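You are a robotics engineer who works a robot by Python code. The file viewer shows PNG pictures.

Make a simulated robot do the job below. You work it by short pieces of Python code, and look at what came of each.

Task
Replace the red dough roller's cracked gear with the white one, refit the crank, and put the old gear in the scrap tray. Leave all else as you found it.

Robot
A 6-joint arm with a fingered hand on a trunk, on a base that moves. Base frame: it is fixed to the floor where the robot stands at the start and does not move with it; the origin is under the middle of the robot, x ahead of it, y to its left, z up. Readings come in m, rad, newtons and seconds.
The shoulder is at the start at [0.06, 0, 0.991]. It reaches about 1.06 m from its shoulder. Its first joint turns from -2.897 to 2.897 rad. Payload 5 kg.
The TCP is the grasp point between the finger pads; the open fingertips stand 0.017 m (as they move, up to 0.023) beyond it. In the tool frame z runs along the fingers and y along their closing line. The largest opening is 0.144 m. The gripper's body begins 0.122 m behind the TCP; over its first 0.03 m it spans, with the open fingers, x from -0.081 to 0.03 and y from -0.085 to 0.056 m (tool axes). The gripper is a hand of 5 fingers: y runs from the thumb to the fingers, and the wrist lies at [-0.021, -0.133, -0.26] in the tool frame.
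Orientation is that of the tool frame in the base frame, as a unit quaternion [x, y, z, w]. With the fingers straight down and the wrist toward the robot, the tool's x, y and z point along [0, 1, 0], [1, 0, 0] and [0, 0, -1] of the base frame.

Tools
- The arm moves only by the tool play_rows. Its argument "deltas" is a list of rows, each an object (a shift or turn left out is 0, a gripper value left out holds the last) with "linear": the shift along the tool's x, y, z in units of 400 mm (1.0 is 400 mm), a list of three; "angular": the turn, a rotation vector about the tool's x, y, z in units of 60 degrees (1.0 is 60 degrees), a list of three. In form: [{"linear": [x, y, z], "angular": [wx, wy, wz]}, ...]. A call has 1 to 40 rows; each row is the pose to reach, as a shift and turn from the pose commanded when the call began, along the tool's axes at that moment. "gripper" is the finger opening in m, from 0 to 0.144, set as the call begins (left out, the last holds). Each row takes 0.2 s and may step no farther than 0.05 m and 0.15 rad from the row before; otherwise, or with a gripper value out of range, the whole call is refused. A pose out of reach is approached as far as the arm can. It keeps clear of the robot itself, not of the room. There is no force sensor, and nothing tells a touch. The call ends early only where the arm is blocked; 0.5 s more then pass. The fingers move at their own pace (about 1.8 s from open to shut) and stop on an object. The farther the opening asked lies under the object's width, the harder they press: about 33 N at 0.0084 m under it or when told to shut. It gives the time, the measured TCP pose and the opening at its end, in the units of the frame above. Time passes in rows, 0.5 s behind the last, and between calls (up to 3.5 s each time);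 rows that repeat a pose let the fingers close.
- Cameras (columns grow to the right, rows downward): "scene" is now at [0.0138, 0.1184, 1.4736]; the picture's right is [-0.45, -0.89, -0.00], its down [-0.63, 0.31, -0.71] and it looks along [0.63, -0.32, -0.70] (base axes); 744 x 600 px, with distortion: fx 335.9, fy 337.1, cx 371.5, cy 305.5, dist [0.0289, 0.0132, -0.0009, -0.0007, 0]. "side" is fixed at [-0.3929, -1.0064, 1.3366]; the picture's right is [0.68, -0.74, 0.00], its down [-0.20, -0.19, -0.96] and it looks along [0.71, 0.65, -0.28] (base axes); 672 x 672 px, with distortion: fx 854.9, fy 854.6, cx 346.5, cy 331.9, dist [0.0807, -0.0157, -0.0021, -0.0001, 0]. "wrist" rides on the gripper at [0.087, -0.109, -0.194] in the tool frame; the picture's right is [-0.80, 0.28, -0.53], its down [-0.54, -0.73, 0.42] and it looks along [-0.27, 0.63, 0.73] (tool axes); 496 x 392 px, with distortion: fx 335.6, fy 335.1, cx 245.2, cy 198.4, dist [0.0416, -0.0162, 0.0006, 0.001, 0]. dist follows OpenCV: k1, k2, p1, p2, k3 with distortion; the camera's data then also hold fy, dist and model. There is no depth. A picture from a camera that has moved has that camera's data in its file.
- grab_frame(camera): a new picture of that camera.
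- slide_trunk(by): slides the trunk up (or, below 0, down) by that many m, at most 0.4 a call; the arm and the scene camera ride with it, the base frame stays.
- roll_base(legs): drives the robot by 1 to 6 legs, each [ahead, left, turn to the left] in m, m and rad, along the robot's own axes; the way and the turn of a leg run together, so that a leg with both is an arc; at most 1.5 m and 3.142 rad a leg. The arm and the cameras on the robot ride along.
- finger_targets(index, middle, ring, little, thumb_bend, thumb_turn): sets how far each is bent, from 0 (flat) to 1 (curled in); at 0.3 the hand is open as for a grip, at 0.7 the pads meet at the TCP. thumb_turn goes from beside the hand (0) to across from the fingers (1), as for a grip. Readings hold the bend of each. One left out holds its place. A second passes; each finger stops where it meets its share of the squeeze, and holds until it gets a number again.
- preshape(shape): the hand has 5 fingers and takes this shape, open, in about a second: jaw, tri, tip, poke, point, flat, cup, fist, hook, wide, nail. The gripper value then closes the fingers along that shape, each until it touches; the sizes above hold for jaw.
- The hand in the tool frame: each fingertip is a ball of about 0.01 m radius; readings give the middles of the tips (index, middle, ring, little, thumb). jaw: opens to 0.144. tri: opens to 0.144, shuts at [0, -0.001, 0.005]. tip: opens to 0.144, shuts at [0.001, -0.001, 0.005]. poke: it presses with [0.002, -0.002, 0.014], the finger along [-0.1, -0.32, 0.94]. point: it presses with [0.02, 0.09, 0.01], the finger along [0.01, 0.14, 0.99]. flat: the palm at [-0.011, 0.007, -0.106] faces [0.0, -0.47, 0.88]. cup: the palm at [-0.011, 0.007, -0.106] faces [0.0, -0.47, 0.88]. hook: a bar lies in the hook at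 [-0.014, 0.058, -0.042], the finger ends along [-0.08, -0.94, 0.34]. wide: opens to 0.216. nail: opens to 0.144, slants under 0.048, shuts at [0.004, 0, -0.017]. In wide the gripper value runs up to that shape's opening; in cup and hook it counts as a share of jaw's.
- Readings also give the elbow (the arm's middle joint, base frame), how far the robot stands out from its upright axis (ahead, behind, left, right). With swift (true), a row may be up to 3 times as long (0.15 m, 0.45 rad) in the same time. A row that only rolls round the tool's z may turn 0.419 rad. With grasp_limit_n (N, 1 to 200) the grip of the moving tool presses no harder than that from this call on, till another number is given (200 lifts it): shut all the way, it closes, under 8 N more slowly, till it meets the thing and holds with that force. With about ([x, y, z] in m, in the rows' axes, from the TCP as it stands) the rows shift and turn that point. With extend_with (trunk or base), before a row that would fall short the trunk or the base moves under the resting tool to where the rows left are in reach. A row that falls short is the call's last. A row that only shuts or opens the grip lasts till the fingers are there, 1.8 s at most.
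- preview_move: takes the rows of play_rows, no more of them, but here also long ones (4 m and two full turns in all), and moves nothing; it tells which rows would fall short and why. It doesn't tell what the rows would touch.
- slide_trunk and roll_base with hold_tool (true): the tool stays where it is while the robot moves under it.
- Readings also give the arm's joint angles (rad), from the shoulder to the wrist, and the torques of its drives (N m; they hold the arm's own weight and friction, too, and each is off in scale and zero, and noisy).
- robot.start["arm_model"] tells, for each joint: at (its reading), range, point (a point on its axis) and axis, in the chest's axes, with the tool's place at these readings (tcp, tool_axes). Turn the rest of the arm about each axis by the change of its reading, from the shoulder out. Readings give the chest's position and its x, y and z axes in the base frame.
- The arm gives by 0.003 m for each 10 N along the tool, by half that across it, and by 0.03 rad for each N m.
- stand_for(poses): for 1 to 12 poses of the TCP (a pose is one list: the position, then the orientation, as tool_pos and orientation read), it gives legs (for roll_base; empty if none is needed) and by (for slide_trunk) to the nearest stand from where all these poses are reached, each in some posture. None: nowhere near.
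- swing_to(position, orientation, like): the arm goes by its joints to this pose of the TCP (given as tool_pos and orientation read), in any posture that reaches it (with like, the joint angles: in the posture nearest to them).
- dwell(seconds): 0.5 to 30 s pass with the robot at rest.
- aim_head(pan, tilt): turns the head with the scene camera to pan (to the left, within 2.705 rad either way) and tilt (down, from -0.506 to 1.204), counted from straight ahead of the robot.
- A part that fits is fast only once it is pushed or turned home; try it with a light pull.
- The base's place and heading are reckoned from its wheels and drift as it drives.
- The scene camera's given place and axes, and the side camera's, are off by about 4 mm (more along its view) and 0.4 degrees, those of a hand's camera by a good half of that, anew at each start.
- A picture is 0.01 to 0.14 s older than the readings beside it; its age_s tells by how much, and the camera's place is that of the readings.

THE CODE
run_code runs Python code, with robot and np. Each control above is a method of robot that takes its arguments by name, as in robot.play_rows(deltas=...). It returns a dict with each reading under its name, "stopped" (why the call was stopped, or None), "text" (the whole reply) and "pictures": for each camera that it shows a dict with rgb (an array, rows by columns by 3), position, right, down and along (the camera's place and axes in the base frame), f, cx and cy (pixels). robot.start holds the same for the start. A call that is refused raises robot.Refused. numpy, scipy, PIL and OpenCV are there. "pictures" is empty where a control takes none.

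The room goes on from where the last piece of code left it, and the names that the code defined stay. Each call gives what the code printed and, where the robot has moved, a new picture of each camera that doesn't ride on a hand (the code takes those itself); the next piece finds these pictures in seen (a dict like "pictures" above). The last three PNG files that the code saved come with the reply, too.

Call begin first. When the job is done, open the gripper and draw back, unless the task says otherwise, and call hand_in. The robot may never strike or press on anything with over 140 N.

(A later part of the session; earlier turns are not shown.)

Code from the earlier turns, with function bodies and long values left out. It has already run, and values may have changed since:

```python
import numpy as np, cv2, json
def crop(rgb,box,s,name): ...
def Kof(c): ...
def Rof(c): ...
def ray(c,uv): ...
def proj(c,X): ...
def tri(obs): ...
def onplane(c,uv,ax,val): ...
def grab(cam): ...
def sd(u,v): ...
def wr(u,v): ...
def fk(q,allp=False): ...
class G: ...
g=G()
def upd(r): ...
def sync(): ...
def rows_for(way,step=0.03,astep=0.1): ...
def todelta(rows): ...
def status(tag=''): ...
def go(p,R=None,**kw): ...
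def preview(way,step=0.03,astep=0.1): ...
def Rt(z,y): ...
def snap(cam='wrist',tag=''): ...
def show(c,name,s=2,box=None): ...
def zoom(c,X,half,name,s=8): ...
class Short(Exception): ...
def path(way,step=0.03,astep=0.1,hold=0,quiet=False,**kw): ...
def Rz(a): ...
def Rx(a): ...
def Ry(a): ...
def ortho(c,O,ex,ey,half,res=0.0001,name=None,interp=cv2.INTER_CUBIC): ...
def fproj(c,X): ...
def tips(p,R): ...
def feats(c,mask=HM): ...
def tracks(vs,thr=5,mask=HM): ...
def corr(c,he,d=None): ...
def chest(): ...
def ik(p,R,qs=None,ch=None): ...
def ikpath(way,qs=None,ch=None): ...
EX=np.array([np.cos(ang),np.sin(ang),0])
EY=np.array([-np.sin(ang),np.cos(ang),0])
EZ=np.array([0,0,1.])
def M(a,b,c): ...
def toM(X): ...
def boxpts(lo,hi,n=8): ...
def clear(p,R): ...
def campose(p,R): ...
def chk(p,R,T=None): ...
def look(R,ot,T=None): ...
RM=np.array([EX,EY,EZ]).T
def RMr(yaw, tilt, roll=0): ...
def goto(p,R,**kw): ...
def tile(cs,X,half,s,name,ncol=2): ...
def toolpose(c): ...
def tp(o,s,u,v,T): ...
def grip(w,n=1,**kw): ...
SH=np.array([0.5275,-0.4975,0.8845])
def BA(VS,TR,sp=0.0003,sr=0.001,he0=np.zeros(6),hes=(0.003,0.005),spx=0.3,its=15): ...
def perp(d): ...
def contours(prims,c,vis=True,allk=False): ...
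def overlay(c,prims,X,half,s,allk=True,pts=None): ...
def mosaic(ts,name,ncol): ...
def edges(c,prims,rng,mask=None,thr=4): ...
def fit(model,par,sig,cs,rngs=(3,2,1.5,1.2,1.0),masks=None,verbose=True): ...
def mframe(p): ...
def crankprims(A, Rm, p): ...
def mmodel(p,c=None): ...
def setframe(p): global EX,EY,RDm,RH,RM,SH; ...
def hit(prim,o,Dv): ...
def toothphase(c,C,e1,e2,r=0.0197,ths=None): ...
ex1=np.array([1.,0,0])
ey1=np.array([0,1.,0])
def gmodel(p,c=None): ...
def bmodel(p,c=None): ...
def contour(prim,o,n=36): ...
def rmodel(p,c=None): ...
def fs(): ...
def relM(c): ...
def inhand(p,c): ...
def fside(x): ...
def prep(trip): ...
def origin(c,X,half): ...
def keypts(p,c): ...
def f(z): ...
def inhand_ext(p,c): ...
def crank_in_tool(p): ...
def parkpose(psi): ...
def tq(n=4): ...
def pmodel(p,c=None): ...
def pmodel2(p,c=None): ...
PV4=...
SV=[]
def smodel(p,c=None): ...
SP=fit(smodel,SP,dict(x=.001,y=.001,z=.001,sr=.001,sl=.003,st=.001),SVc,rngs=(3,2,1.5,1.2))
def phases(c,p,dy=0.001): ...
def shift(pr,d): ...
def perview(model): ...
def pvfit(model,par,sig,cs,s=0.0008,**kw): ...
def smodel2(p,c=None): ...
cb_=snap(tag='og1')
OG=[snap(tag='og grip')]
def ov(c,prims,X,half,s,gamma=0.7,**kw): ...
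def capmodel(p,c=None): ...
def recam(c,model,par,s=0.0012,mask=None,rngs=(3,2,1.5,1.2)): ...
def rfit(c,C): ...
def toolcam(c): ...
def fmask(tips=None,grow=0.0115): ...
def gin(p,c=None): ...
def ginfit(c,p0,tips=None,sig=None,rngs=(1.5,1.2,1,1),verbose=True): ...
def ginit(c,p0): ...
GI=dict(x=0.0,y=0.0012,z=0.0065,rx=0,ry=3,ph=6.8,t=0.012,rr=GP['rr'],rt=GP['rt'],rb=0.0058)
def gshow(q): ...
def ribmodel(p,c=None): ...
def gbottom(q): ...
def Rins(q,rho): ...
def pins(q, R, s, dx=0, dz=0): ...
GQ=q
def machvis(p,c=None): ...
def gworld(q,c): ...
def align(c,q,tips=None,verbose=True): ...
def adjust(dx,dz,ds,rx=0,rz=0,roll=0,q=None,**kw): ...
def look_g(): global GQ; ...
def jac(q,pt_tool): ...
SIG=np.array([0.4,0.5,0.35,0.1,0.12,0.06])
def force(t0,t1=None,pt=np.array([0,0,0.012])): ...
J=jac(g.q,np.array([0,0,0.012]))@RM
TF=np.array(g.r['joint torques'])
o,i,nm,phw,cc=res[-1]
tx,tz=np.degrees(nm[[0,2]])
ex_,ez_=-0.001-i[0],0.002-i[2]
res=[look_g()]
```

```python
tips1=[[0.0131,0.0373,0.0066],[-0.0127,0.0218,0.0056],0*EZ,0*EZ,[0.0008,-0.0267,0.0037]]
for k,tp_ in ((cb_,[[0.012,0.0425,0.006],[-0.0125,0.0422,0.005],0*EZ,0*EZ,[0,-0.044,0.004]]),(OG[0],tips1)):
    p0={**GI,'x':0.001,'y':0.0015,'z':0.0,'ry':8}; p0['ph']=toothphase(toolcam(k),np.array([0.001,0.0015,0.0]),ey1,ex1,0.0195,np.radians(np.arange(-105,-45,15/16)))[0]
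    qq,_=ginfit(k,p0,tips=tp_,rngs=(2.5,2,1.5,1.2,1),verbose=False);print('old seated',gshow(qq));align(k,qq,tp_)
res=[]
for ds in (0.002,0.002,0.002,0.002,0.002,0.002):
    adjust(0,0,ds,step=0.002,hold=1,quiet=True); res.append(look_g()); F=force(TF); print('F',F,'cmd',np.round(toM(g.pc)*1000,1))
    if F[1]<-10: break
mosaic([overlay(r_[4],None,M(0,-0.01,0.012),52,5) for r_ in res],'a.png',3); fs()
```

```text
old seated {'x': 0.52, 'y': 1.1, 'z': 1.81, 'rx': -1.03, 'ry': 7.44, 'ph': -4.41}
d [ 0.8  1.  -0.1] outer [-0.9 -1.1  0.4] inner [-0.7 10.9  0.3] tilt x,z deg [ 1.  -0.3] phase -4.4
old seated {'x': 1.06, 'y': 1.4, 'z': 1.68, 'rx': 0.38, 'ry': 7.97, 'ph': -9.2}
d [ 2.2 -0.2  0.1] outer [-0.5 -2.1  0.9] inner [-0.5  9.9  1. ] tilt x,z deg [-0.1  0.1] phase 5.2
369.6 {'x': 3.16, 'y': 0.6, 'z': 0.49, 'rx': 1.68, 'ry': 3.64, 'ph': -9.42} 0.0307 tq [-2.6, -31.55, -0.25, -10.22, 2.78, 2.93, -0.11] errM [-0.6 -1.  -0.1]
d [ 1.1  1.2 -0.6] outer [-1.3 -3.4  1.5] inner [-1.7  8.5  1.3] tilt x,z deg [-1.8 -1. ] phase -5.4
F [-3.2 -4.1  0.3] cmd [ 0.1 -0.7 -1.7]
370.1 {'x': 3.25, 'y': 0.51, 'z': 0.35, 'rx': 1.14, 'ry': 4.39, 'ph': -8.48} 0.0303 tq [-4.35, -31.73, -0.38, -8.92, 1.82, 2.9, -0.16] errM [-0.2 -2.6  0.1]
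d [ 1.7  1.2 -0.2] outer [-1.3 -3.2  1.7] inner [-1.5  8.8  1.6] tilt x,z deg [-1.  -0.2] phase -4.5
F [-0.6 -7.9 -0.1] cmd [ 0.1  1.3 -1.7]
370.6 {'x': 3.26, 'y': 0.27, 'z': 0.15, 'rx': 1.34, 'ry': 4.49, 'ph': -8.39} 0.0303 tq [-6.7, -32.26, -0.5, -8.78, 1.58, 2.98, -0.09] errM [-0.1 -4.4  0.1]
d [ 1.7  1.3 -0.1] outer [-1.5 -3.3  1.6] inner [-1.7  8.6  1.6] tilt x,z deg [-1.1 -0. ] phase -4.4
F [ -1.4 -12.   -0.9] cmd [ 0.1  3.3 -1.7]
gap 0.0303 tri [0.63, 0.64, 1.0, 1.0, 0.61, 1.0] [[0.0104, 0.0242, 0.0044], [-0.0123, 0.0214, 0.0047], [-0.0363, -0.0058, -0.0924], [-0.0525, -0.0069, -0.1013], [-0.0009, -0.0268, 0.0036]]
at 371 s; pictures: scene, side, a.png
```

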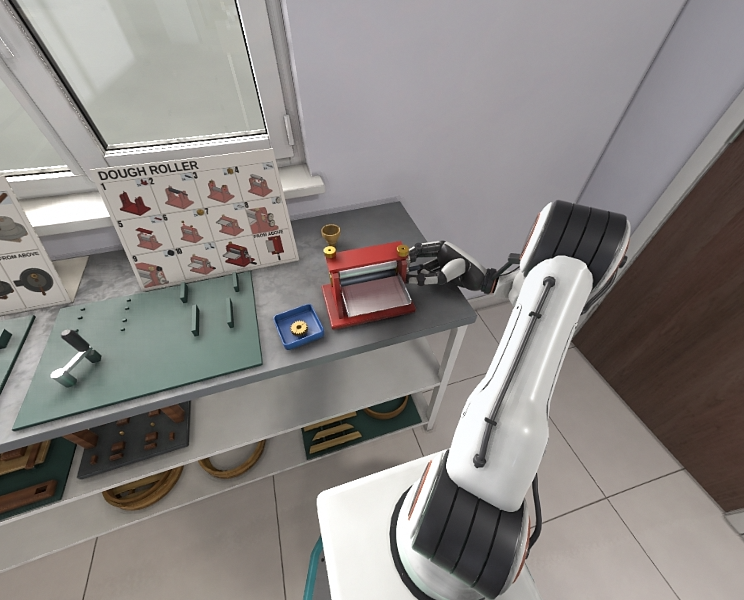

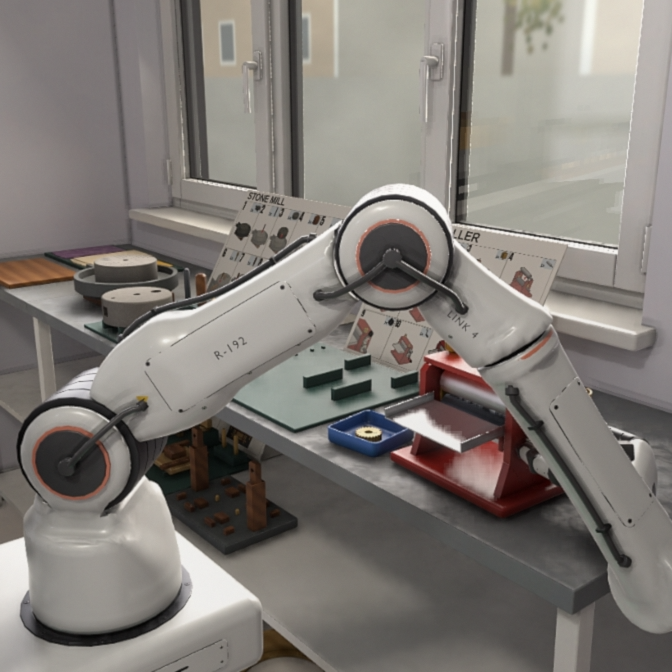

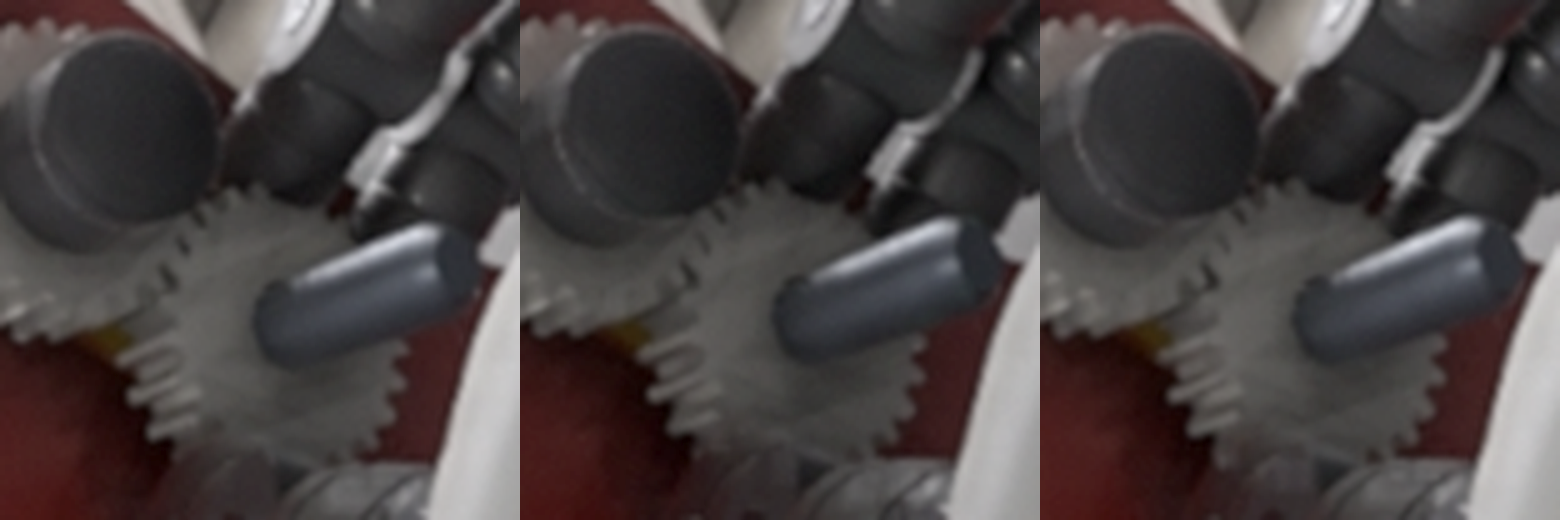

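```python
res=[]
for ds in (-0.004,-0.0015,-0.0012):
    adjust(0,0,ds,step=0.002,hold=1,quiet=True); res.append(look_g()); F=force(TF); print('F',F,'cmd',np.round(toM(g.pc)*1000,1))
    if F[1]>3.5: break
mosaic([overlay(r_[4],None,M(0,-0.01,0.012),52,5) for r_ in res],'a.png',3); fs()
```

```text
371.3 {'x': 3.59, 'y': 0.62, 'z': 0.83, 'rx': 1.4, 'ry': 3.85, 'ph': -9.03} 0.0297 tq [-2.97, -31.59, 0.1, -10.73, 2.57, 3.74, 0.04] errM [-0.9 -0.3 -0.1]
d [0.7 2.7 0.3] outer [-1.3 -3.1  1.4] inner [-1.6  8.9  1.3] tilt x,z deg [-1.4 -0.7] phase -5.2
F [-1.  -5.  -2.5] cmd [ 0.1 -0.7 -1.7]
371.8 {'x': 3.69, 'y': 0.83, 'z': 1.12, 'rx': 1.62, 'ry': 3.23, 'ph': -9.28} 0.03 tq [-1.73, -31.02, 0.25, -10.98, 2.53, 3.24, -0.05] errM [-0.9  0.6  0.1]
d [0.9 2.9 0.1] outer [-1.3 -3.2  1.5] inner [-1.7  8.7  1.2] tilt x,z deg [-1.6 -1.3] phase -5.4
F [-1.  -2.7 -0.6] cmd [ 0.1 -2.2 -1.7]
372.4 {'x': 3.87, 'y': 0.77, 'z': 1.04, 'rx': 1.25, 'ry': 3.02, 'ph': -9.42} 0.0299 tq [-0.83, -30.78, -0.19, -11.6, 3.06, 3.14, 0.0] errM [-0.6  1.1 -0.8]
d [ 1.   2.2 -1.3] outer [-1.2 -3.4  1.4] inner [-1.5  8.6  1. ] tilt x,z deg [-1.4 -1.6] phase -5.5
F [-2.7 -0.7 -0.1] cmd [ 0.1 -3.4 -1.7]
gap 0.0299 tri [0.62, 0.64, 1.0, 1.0, 0.61, 1.0] [[0.0121, 0.0238, 0.0051], [-0.0123, 0.0214, 0.0047], [-0.0363, -0.0058, -0.0924], [-0.0525, -0.0069, -0.1013], [0.0002, -0.0269, 0.0038]]
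at 372 s; pictures: scene, side, a.png
```

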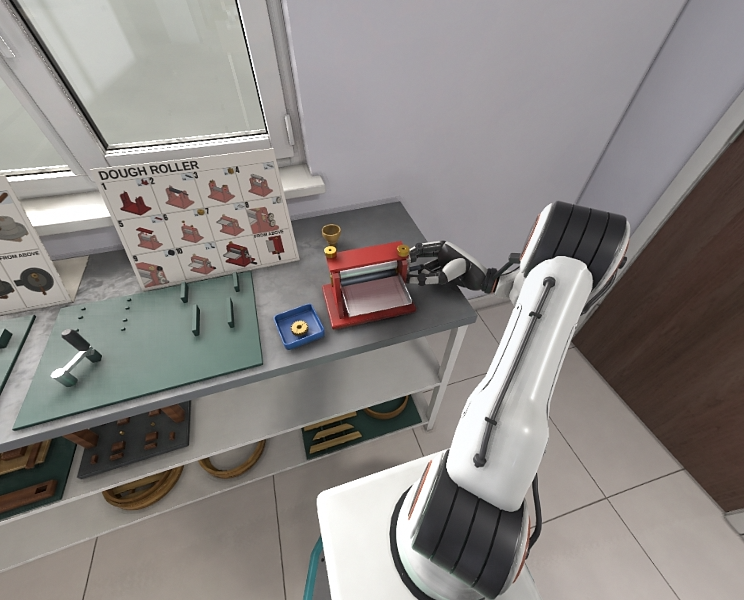

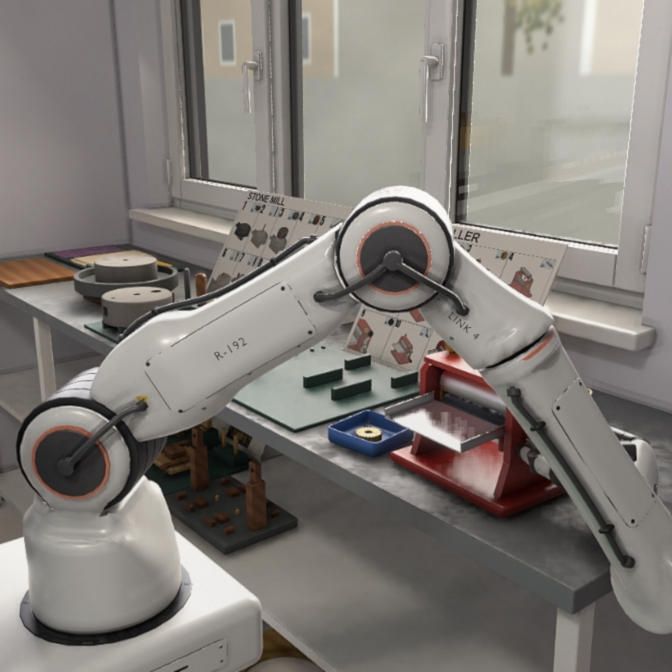

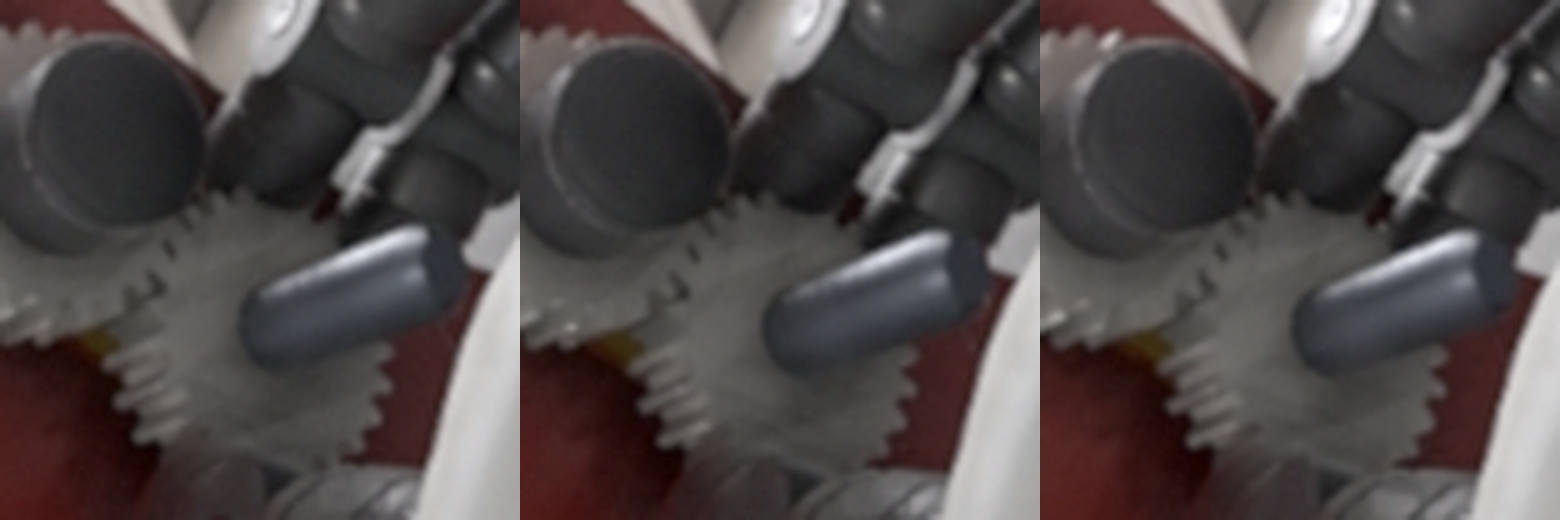

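```python
res=[]
for ds in (-0.0012,-0.001,-0.001):
    adjust(0,0,ds,step=0.002,hold=1,quiet=True); res.append(look_g()); F=force(TF); print('F',F,'cmd',np.round(toM(g.pc)*1000,1))
    if F[1]>3.5: break
mosaic([overlay(r_[4],None,M(0,-0.01,0.012),52,5) for r_ in res],'a.png',3); fs()
```

```text
372.8 {'x': 3.57, 'y': 0.94, 'z': 1.19, 'rx': -0.43, 'ry': 3.59, 'ph': -8.82} 0.0295 tq [0.4, -32.26, 0.26, -11.18, 2.92, 3.5, 0.07] errM [-0.7  1.1  0.1]
d [ 1.8  1.1 -0.3] outer [-1.4 -4.5  1.5] inner [-1.4  7.5  1.3] tilt x,z deg [ 0.3 -0.9] phase -4.8
F [-0.   0.9 -1.7] cmd [ 0.1 -4.6 -1.7]
373.5 {'x': 3.4, 'y': 1.19, 'z': 1.94, 'rx': -0.72, 'ry': 2.55, 'ph': -9.24} 0.0295 tq [-0.75, -32.53, -0.1, -11.12, 3.18, 3.28, 0.01] errM [-0.2  1.7 -0.6]
d [ 2.1  2.9 -0.4] outer [-0.9 -5.1  1. ] inner [-0.7  6.9  0.5] tilt x,z deg [ 0.8 -1.9] phase -5.2
F [-2.5 -0.8 -0.9] cmd [ 0.1 -5.6 -1.7]
374.3 {'x': 3.78, 'y': 0.97, 'z': 1.66, 'rx': -1.29, 'ry': 2.61, 'ph': -9.88} 0.0294 tq [0.63, -32.95, 0.51, -11.29, 3.2, 3.64, 0.03] errM [-1.   0.8 -0.5]
d [ 1.4  2.5 -0.4] outer [-1.2 -6.5  1.2] inner [-0.9  5.5  0.8] tilt x,z deg [ 1.2 -1.9] phase -5.8
F [-0.7  1.4 -2. ] cmd [ 0.1 -6.6 -1.7]
gap 0.0294 tri [0.62, 0.64, 1.0, 1.0, 0.61, 1.0] [[0.0121, 0.0238, 0.0051], [-0.0118, 0.021, 0.0055], [-0.0363, -0.0058, -0.0924], [-0.0525, -0.0069, -0.1013], [-0.0005, -0.0273, 0.0044]]
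at 374 s; pictures: scene, side, a.png
```

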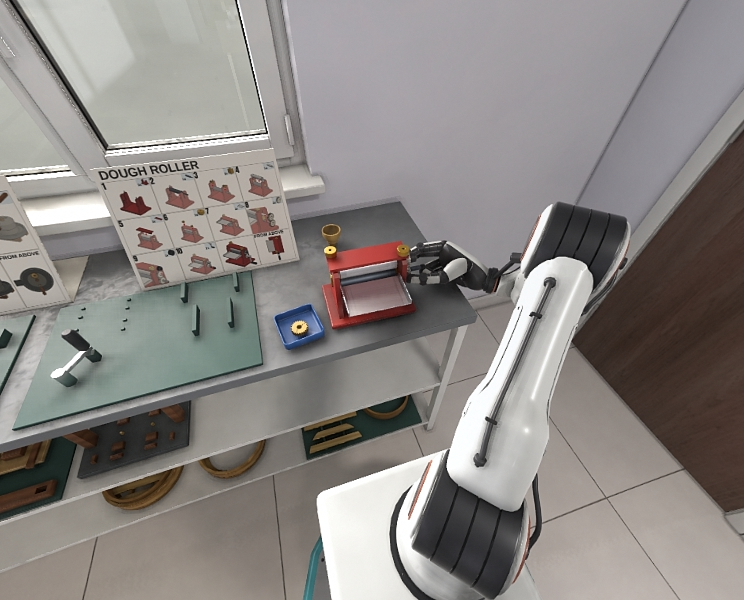

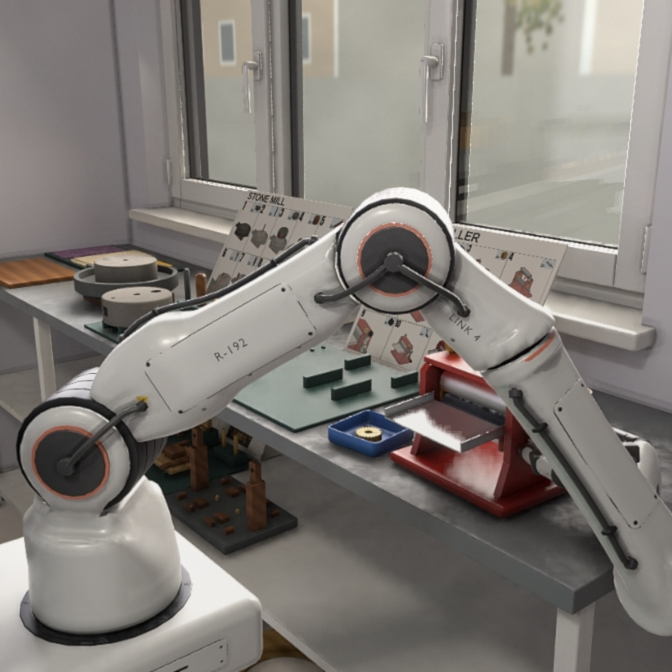

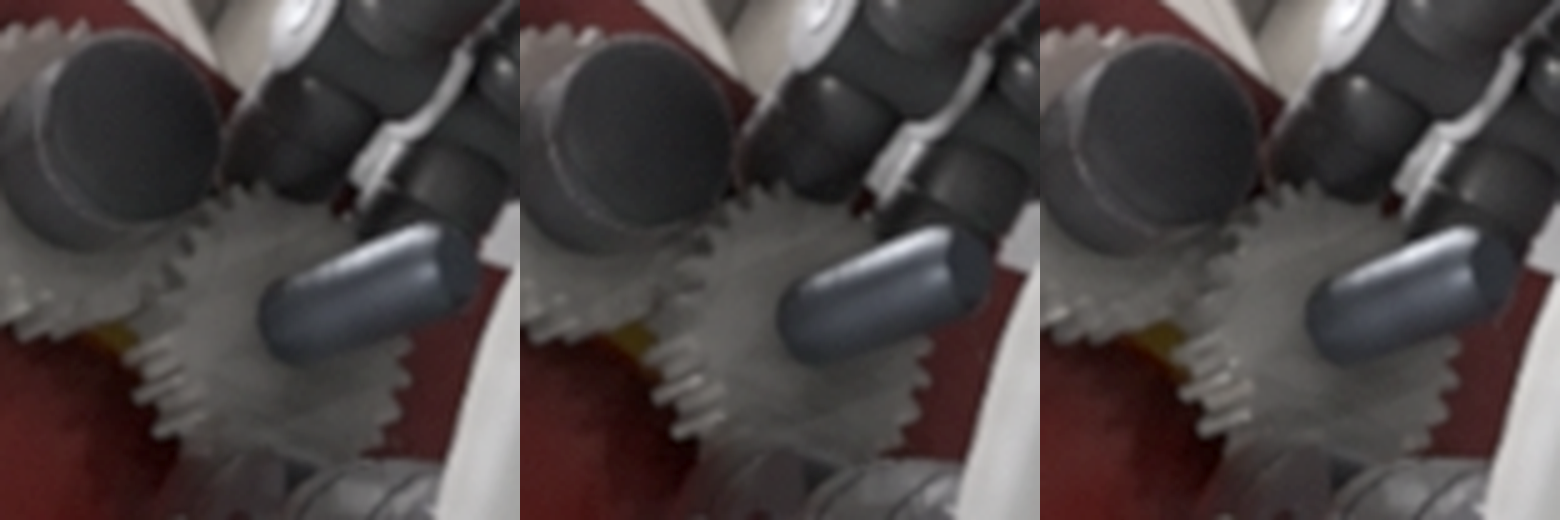

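```python
grip(0.046,3); fs()
go(g.pc-0.0032*EY+0.0028*EZ-0.0005*EX,g.Rc,step=0.002,hold=1); TF=np.array(g.r['joint torques']); print(TF)
GQ={**GQ,'x':GQ['x']-0.0026,'z':GQ['z']+0.003,'y':GQ['y']+0.0005}
res=[look_g()]
grip(0.024,4,grasp_limit_n=18); fs(); res.append(look_g()); print(force(TF))
for k in range(8):
    adjust(0,0,0.0018,step=0.002,hold=1,quiet=True); res.append(look_g()); F=force(TF); print('F',F,'cmd',np.round(toM(g.pc)*1000,1))
    if F[1]<-11: break
mosaic([overlay(r_[4],None,M(0,-0.01,0.012),52,5) for r_ in res[:2]+res[-4:]],'a.png',3); fs()
```

```text
gap 0.047 tri [0.57, 0.57, 0.95, 0.96, 0.57, 1.0] [[0.012, 0.0333, 0.005], [-0.0122, 0.0327, 0.0051], [-0.0356, -0.0102, -0.0789], [-0.0504, -0.0119, -0.087], [-0.0008, -0.0344, 0.0038]]
 t 377.2 p [ 0.526  -0.5082  0.8855] err mm [-0.   0.4  1. ] rot deg [0.31 0.09 0.09] gap 0.047 stopped None
[ -0.58 -31.49  -0.26 -10.63   2.28   2.94  -0.08]
377.2 {'x': 2.85, 'y': 0.25, 'z': 1.38, 'rx': -6.86, 'ry': 0.4, 'ph': -10.36} 0.047 tq [-0.58, -31.49, -0.26, -10.63, 2.28, 2.94, -0.08] errM [-0.1 -0.2 -0.1]
d [ 2.8  1.9 -1.2] outer [ -2.9 -11.5   4. ] inner [-1.4  0.4  3.3] tilt x,z deg [ 7.  -3.7] phase -5.8
gap 0.0323 tri [0.62, 0.63, 1.0, 1.0, 0.62, 1.0] [[0.0122, 0.0249, 0.0054], [-0.014, 0.0232, 0.0048], [-0.0351, -0.0081, -0.0931], [-0.0518, -0.0078, -0.1002], [-0.0003, -0.025, 0.0037]]
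379.0 {'x': 2.27, 'y': 0.13, 'z': 1.81, 'rx': -1.34, 'ry': -1.01, 'ph': -12.45} 0.0323 tq [-0.98, -31.25, -0.31, -11.59, 3.11, 2.99, -0.02] errM [-1.8  0.1  0.5]
d [1.9 3.4 0.4] outer [ -3.9 -11.3   3.3] inner [-3.6  0.6  2.1] tilt x,z deg [ 1.4 -5.4] phase 6.7
[-3.8  0.2  0.1]
379.5 {'x': 2.4, 'y': -0.2, 'z': 1.13, 'rx': 4.3, 'ry': -1.02, 'ph': -14.25} 0.0322 tq [-3.05, -31.61, 0.02, -11.02, 3.03, 2.92, -0.1] errM [-1.5 -1.2  0.5]
d [1.8 3.2 0.4] outer [ -3.8 -11.3   3.4] inner [-4.7  0.6  2.2] tilt x,z deg [-4.2 -5.8] phase 4.5
F [-5.3 -3.4  0.2] cmd [-0.4 -8.   1.1]
380.0 {'x': 1.58, 'y': 0.23, 'z': 2.17, 'rx': 5.08, 'ry': -0.2, 'ph': -15.11} 0.0322 tq [-3.42, -32.26, 0.0, -9.96, 2.92, 3.02, 0.0] errM [-0.7 -2.5  1. ]
d [ 0.9 -0.7  1.3] outer [-1.7 -6.9  2.2] inner [-2.7  5.   1.1] tilt x,z deg [-4.8 -5.1] phase 3.6
F [-4.6 -4.6 -0.5] cmd [-0.4 -6.2  1.1]
380.6 {'x': 2.52, 'y': -0.73, 'z': 0.38, 'rx': 5.64, 'ry': -0.42, 'ph': -14.77} 0.0322 tq [-3.36, -31.07, -0.32, -11.57, 3.3, 2.98, 0.08] errM [-1.2 -2.2  0.9]
d [2.4 2.4 0.5] outer [-4.3 -9.7  3.6] inner [-5.5  2.2  2.4] tilt x,z deg [-5.3 -5.4] phase 3.9
F [-6.6 -3.7 -0.1] cmd [-0.4 -4.4  1.1]
381.1 {'x': 2.28, 'y': -0.7, 'z': 0.58, 'rx': 5.09, 'ry': -0.86, 'ph': -14.51} 0.0322 tq [-3.69, -31.37, 0.21, -10.92, 2.97, 3.16, 0.03] errM [-1.2 -2.9 -0.2]
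d [ 2.4  2.  -1.5] outer [-4.3 -8.2  3.5] inner [-5.3  3.7  2.3] tilt x,z deg [-4.7 -5.9] phase 4.1
F [-5.  -4.7 -0.7] cmd [-0.4 -2.6  1.1]
381.6 {'x': 1.69, 'y': 0.06, 'z': 1.78, 'rx': 2.36, 'ry': -1.71, 'ph': -14.55} 0.0322 tq [-5.05, -31.53, -0.26, -9.58, 2.72, 3.06, -0.05] errM [-1.7 -3.9  0.3]
d [ 1.3  2.8 -0.6] outer [-3.4 -6.5  2.8] inner [-3.8  5.4  1.5] tilt x,z deg [-1.9 -6.5] phase 4.4
F [-5.1 -7.5 -0.6] cmd [-0.4 -0.8  1.1]
382.2 {'x': 0.53, 'y': 1.43, 'z': 4.42, 'rx': -3.98, 'ry': -1.36, 'ph': -11.63} 0.0317 tq [-7.44, -31.63, 0.01, -8.83, 2.54, 3.01, -0.08] errM [-0.6 -5.4 -0.3]
d [ 2.8  2.5 -0.7] outer [-2.  -4.   1.6] inner [-1.1  7.9  0.4] tilt x,z deg [ 4.5 -5.7] phase -7.2
F [ -6.4 -11.7  -0.6] cmd [-0.4  1.   1.1]
gap 0.0317 tri [0.62, 0.63, 1.0, 1.0, 0.62, 1.0] [[0.0122, 0.0249, 0.0054], [-0.013, 0.0239, 0.0045], [-0.0363, -0.0063, -0.0931], [-0.0532, -0.0078, -0.1002], [-0.0003, -0.025, 0.0037]]
at 382 s; pictures: scene, side, a.png
```

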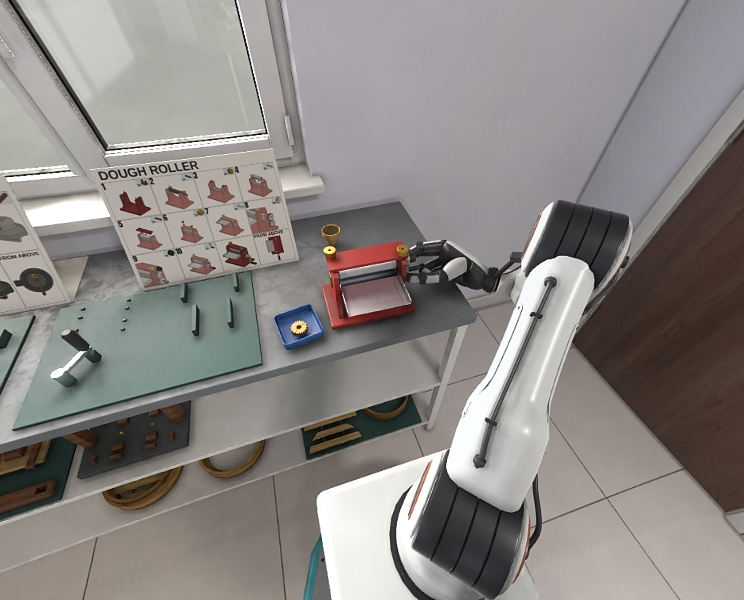

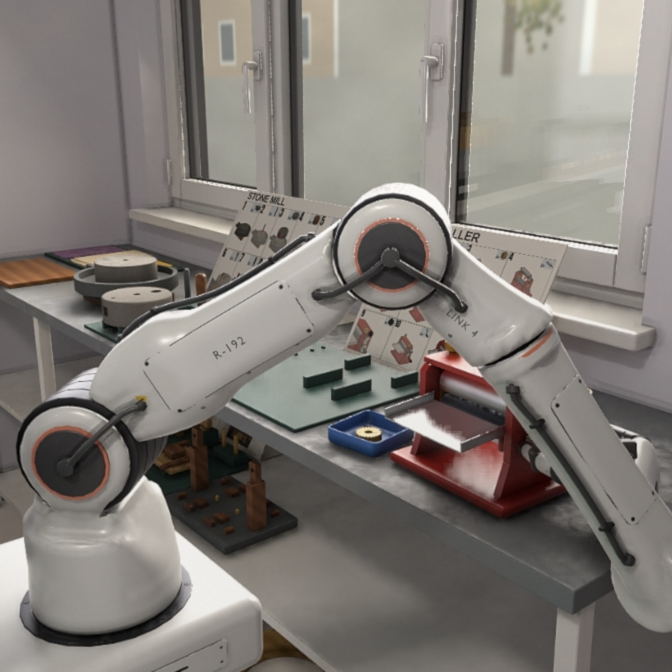

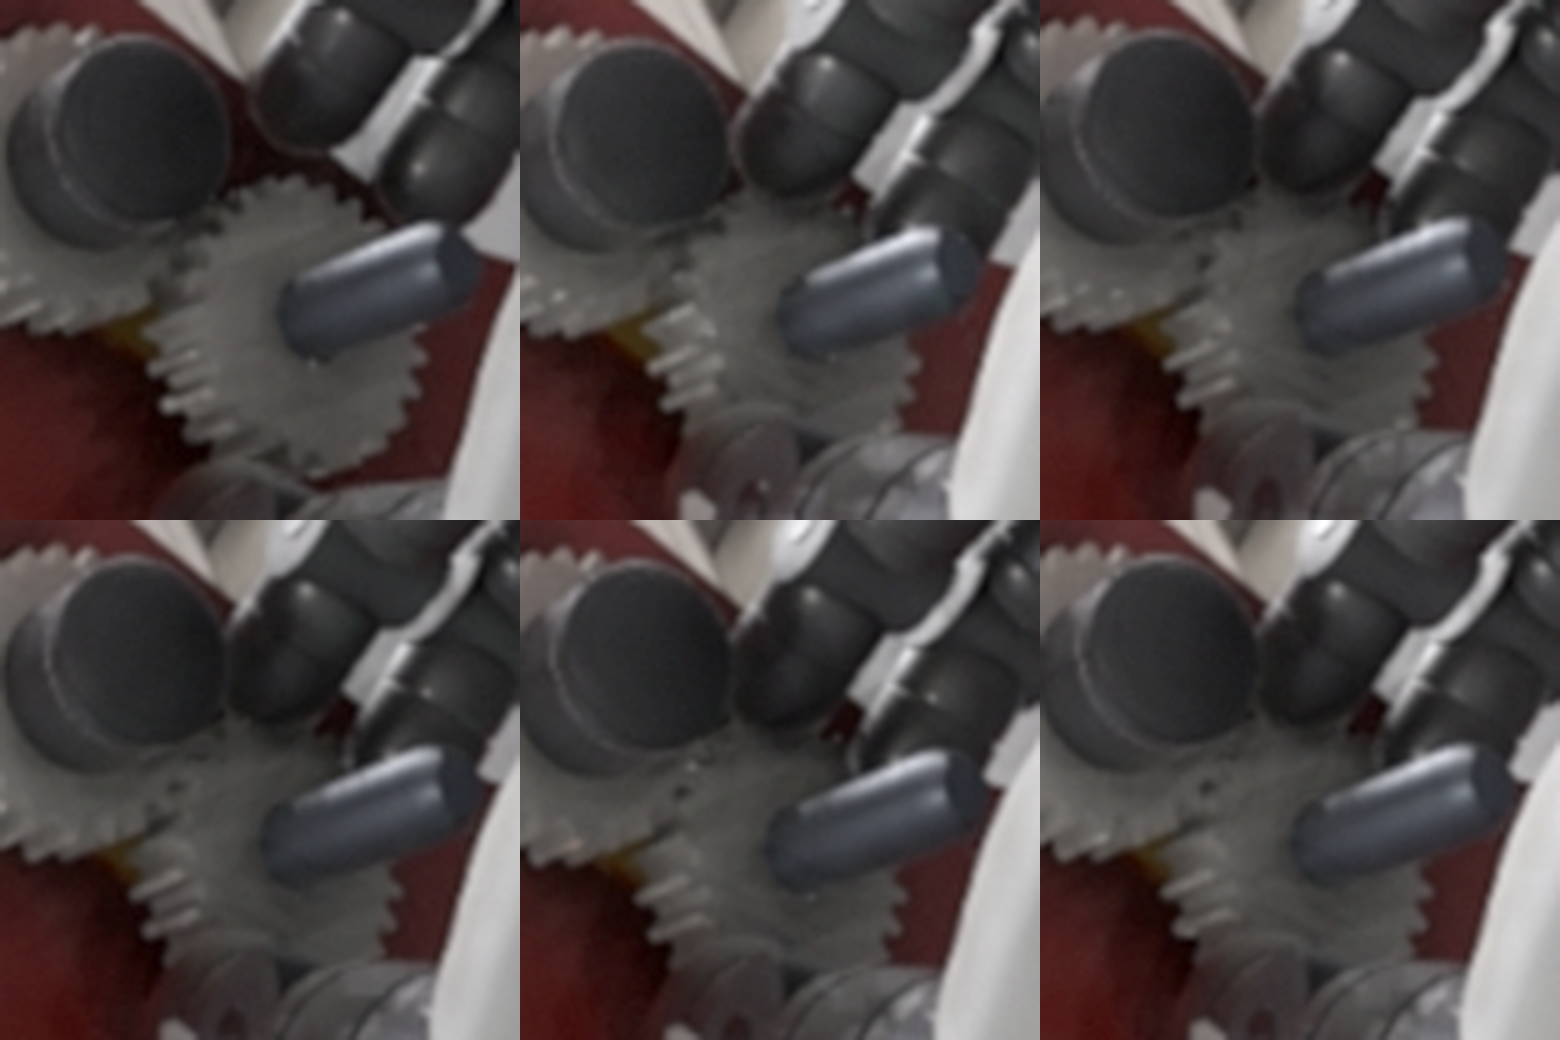

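```python
RI2=g.Rc.copy(); PI2=g.pc.copy()
adjust(-0.001,0,-0.003,step=0.002,hold=1); print(force(TF))
grip(0.056,3); fs()
go(g.pc-0.02*EY,g.Rc,step=0.005,hold=1); IV=[snap(tag='iv')]
go(g.pc-0.05*EY+0.01*EZ,g.Rc,step=0.012)
for p,R in [PV4[2],PV4[0],PV4[1]]:
    go(p,R,hold=1); IV.append(snap(tag='iv'))
mosaic([ov(c,None,M(0,-0.005,0.012),55,6) for c in IV],'a.png',2)
```

```text
t 382.9 p [ 0.5262 -0.5025  0.8845] err mm [-0.2 -1.7 -0. ] rot deg [ 0.14  0.04 -0.19] gap 0.0314 stopped None
[-3.8 -7.7 -0.8]
gap 0.0581 tri [0.53, 0.55, 0.95, 0.96, 0.53, 1.0] [[0.0116, 0.0401, 0.0061], [-0.0125, 0.0385, 0.0045], [-0.0349, -0.0102, -0.0789], [-0.0513, -0.0119, -0.0878], [0.0001, -0.04, 0.0044]]
 t 386.2 p [ 0.5227 -0.5209  0.8852] err mm [-0.2 -0.4  0.7] rot deg [0.24 0.04 0.15] gap 0.0574 stopped None
 t 387.6 p [ 0.5137 -0.5705  0.8942] err mm [-0.6 -0.8 -0.3] rot deg [0.24 0.04 0.15] gap 0.0572 stopped None
 t 389.5 p [ 0.512  -0.5906  0.9202] err mm [ 0.3 -0.9  1.1] rot deg [ 0.34 -0.01 -0.09] gap 0.0572 stopped None
 t 392.1 p [ 0.5091 -0.6081  0.9151] err mm [ 0.5 -0.6  1.3] rot deg [ 0.22 -0.26 -0.07] gap 0.0572 stopped None
 t 393.9 p [ 0.4927 -0.6072  0.9048] err mm [-0.7 -1.   1.2] rot deg [ 0.07  0.11 -0.12] gap 0.0572 stopped None
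at 394 s; pictures: scene, side, a.png
```

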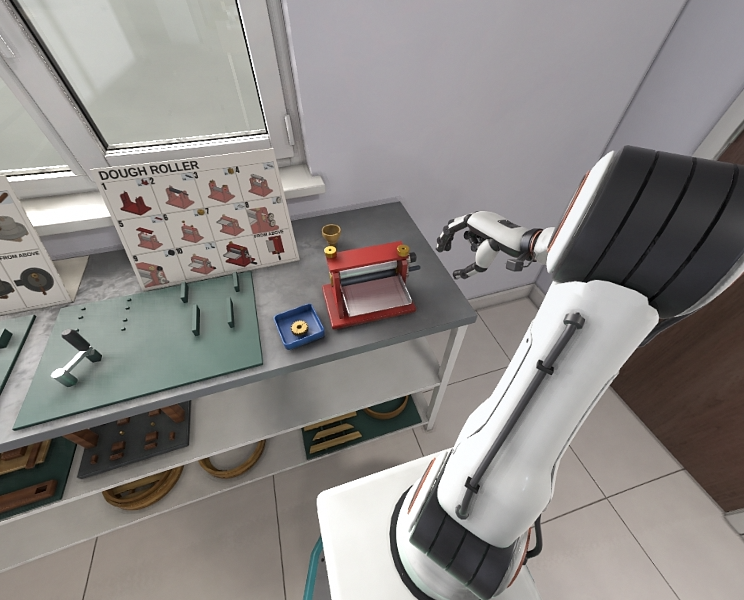

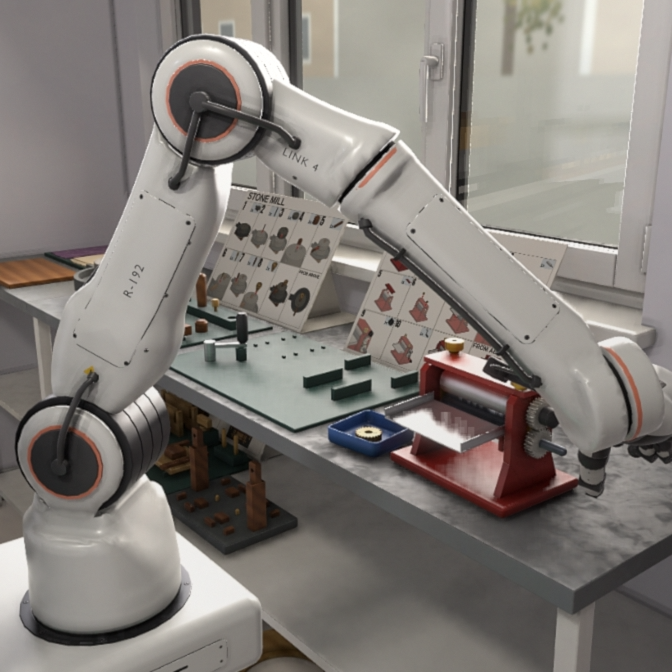

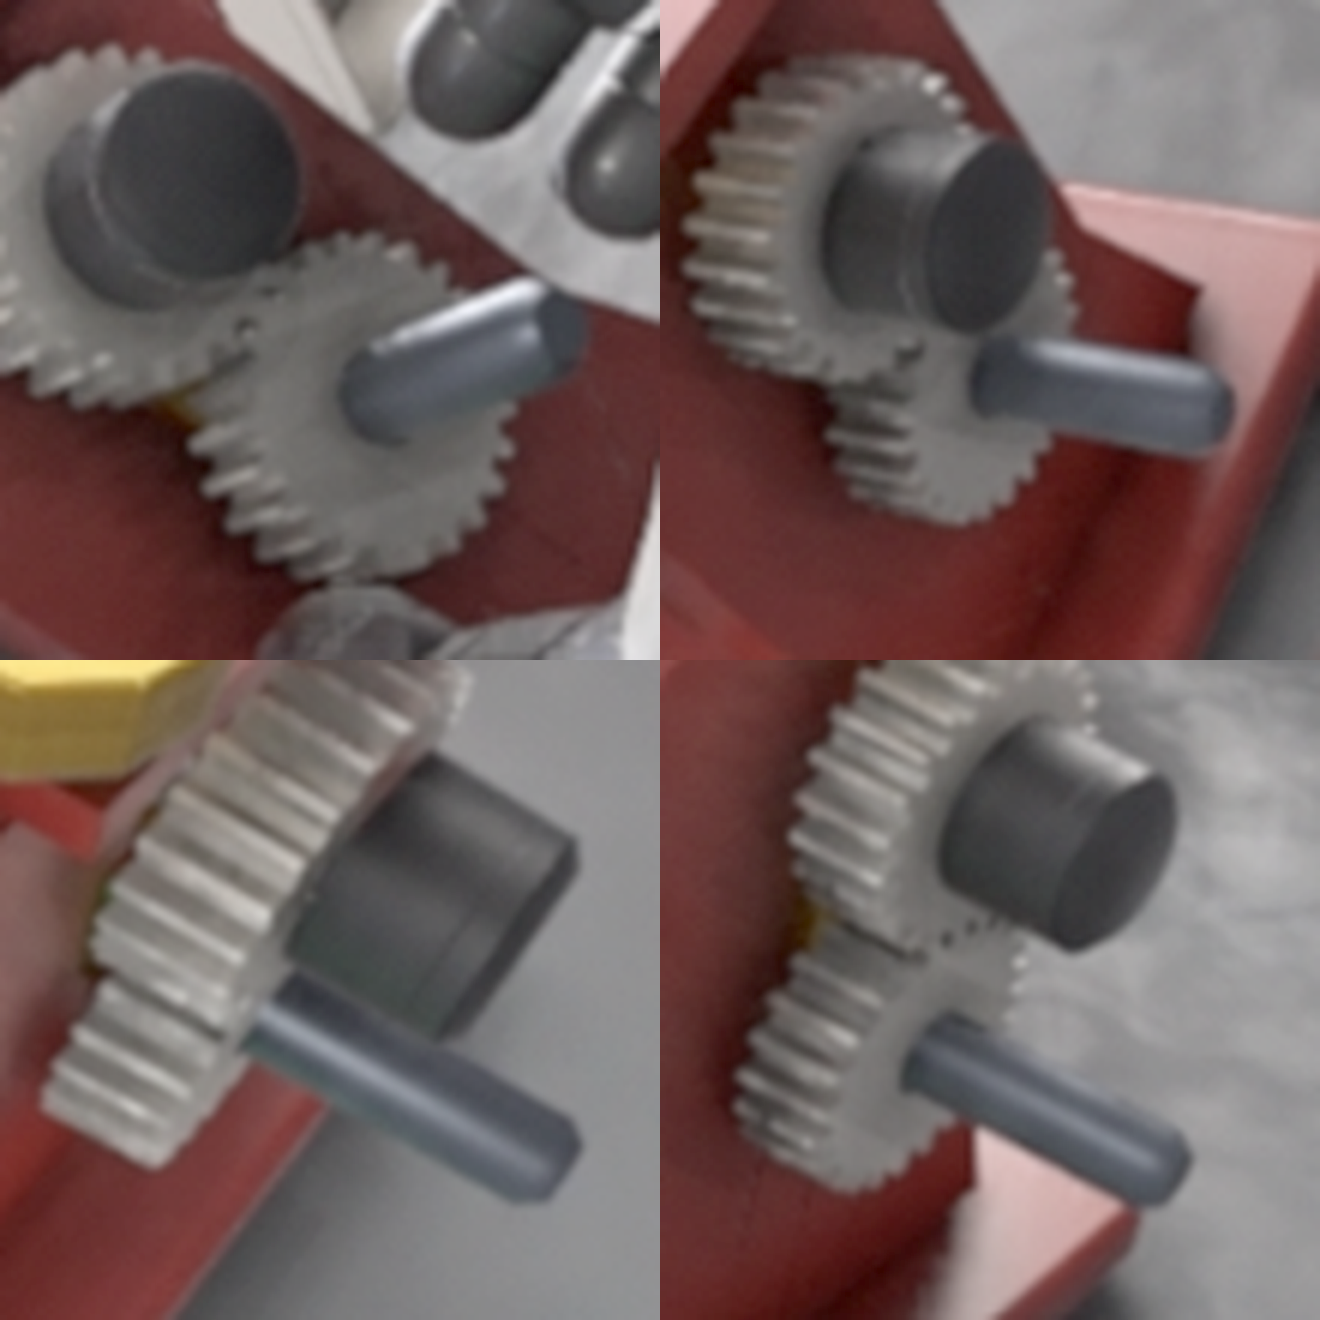

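```python
def seatmodel(p,c=None):
    A,Rm=mframe(p);ex,ey,ez=Rm.T;U=A+ez*p['cd']+ex*p['cx'];Rg=Rm@Rx(p['gtx'])@Rz(p['gtz']);C=A+ey*p['gs']+ex*p['gx']+ez*p['gz'];n=Rg[:,1]
    return [('cyl',A,A-ey*(p['sl']-0.003),p['sr'],'s'),('cyl',A-ey*(p['sl']-0.003),A-ey*p['sl'],p['st'],'b'),('cyl',U,U-ey*p['cl'],p['cr'],'abs'),('cyl',U+ey*0.012,U,0.0205,''),
        ('cyl',C+n*0.012,C,0.0198,'')]
ts=[]
for old,new in ((SV[0],IV[2]),(SV[1],IV[3]),(SV[2],IV[1])):
    ims=[]
    for c in (old,new):
        cc,d=recam(c,seatmodel,{**SP,'gs':0,'gx':0,'gz':0,'gtx':0,'gtz':0})
        v=cc['position']-SH;v/=np.linalg.norm(v);e1=-EY+v*(EY@v);e1/=np.linalg.norm(e1);e2=np.cross(v,e1)
        if c is old: E=(e1,e2)
        im=ortho(cc,SH-EY*0.005+EZ*0.005,E[0],E[1],0.04,0.0002);ims.append((255*(im/255.)**0.7).astype(np.uint8))
    a,b=[cv2.cvtColor(i,cv2.COLOR_RGB2GRAY) for i in ims]
    ed=cv2.Canny(cv2.GaussianBlur(ims[0],(0,0),1.5),10,25);o=ims[1].copy();o[ed>0]=(0,255,0)
    ts+=ims+[o]
mosaic(ts,'a.png',3)
```

```text
at 394 s; pictures: a.png
```

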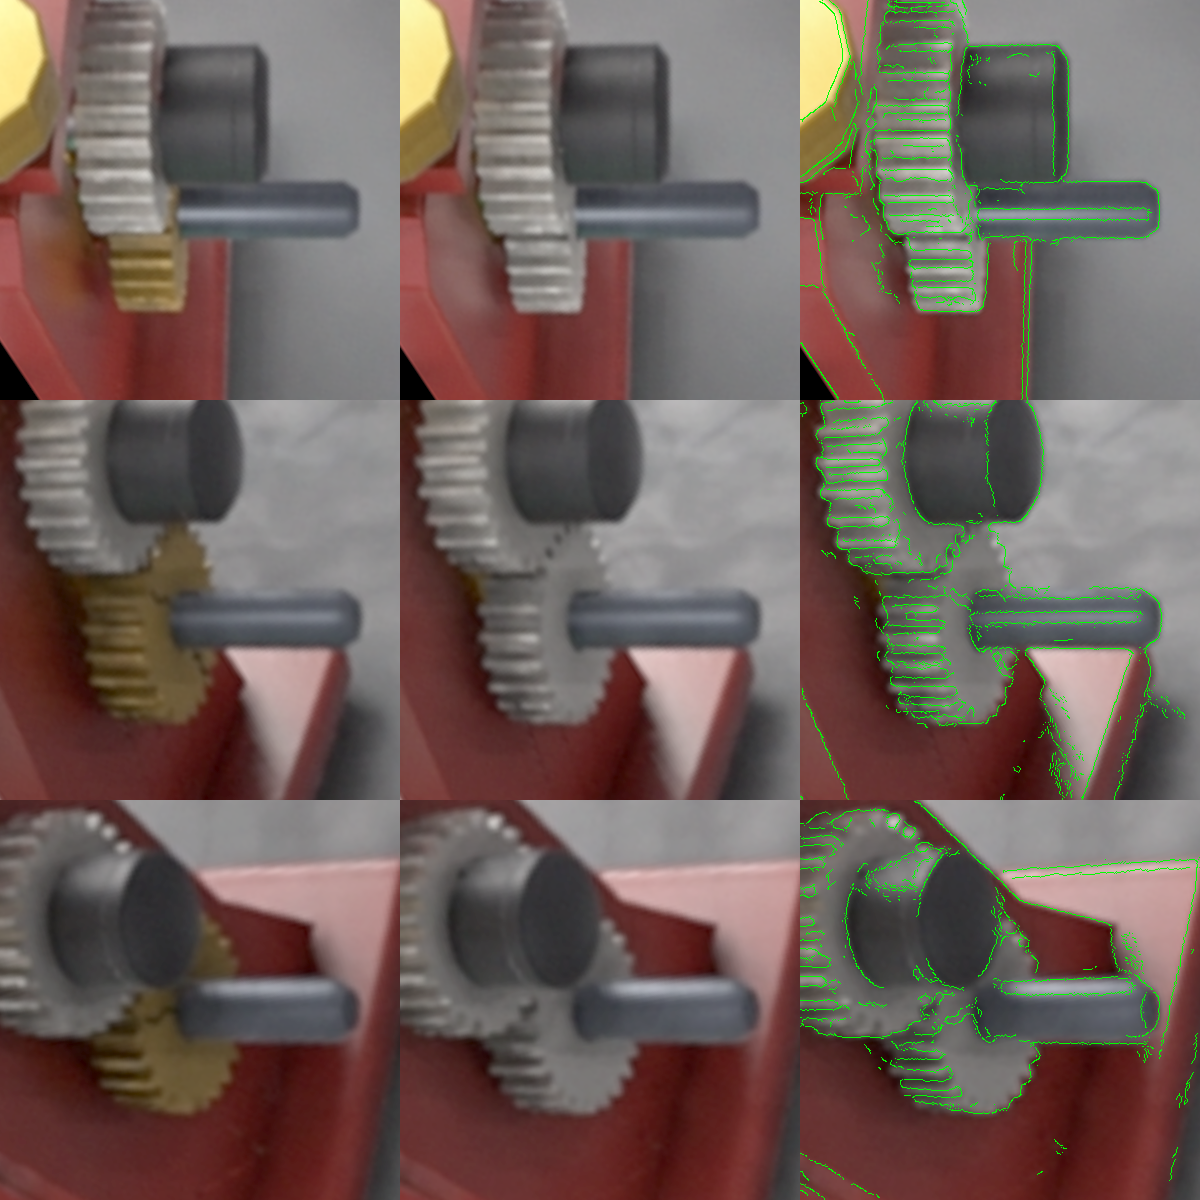

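```python
PI3=M(-0.0015,-0.0045,0.0005)
path([(PV4[2][0]+[0,-0.01,0.005],PV4[2][1]),(PI3-0.07*EY+0.01*EZ,RI2)]); go(PI3-0.02*EY,RI2,step=0.012); go(PI3,RI2,step=0.004,hold=1)
TF=np.array(g.r['joint torques']); cA=snap()
grip(0.024,4,grasp_limit_n=16); fs(); TF2=np.array(g.r['joint torques']); print('grip F',force(TF)); cs=[snap()]
for k in range(3):
    go(g.pc-0.001*EY,RI2,step=0.002,hold=1,quiet=True); F=force(TF); cs.append(snap()); print('F',F,'cmd',np.round(toM(g.pc)*1000,1),'meas',np.round(relM(cs[-1])*1000,1))
    if F[1]>3.5: break
ts=[]
for c in (cs[0],cs[-1]):
    cc,d=recam(c,machvis,SP,mask=fmask()); cc['gamma']=0.6; ts.append(overlay(cc,[('ring',SH,EY,0.0062,'a'),('ring',SH,EY,0.0208,'a'),('ring',SH+0.012*EY,EY,0.0208,'a')],M(0,-0.01,0.012),52,6))
mosaic(ts,'a.png',2)
```

```text
t 397.9 p [ 0.5137 -0.5714  0.8934] err mm [-0.1  0.7 -0.5] rot deg [ 0.06 -0.13 -0.14] gap 0.0572 stopped None
 t 399.3 p [ 0.5233 -0.5226  0.8842] err mm [0.9 0.3 0.3] rot deg [ 0.06 -0.13 -0.14] gap 0.0572 stopped None
 t 400.6 p [ 0.5265 -0.5023  0.8835] err mm [ 0.7  0.9 -0.4] rot deg [ 0.17 -0.25 -0.13] gap 0.0572 stopped None
gap 0.0315 tri [0.62, 0.63, 1.0, 1.0, 0.61, 1.0] [[0.0131, 0.025, 0.0058], [-0.0118, 0.022, 0.0044], [-0.0361, -0.0083, -0.0921], [-0.0518, -0.0086, -0.1001], [0.0004, -0.0257, 0.0044]]
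grip F [-0.5 -1.3 -0.5]
F [ 0.2 -0.3 -0.2] cmd [-1.5 -5.5  0.5] meas [-0.8 -4.6 -0.2]
F [ 0.1 -0.3 -0.5] cmd [-1.5 -6.5  0.5] meas [-0.8 -7.1 -0.3]
F [ 0.5 -0.7 -0.5] cmd [-1.5 -7.5  0.5] meas [-1.1 -7.1  0. ]
at 404 s; pictures: scene, side, a.png
```

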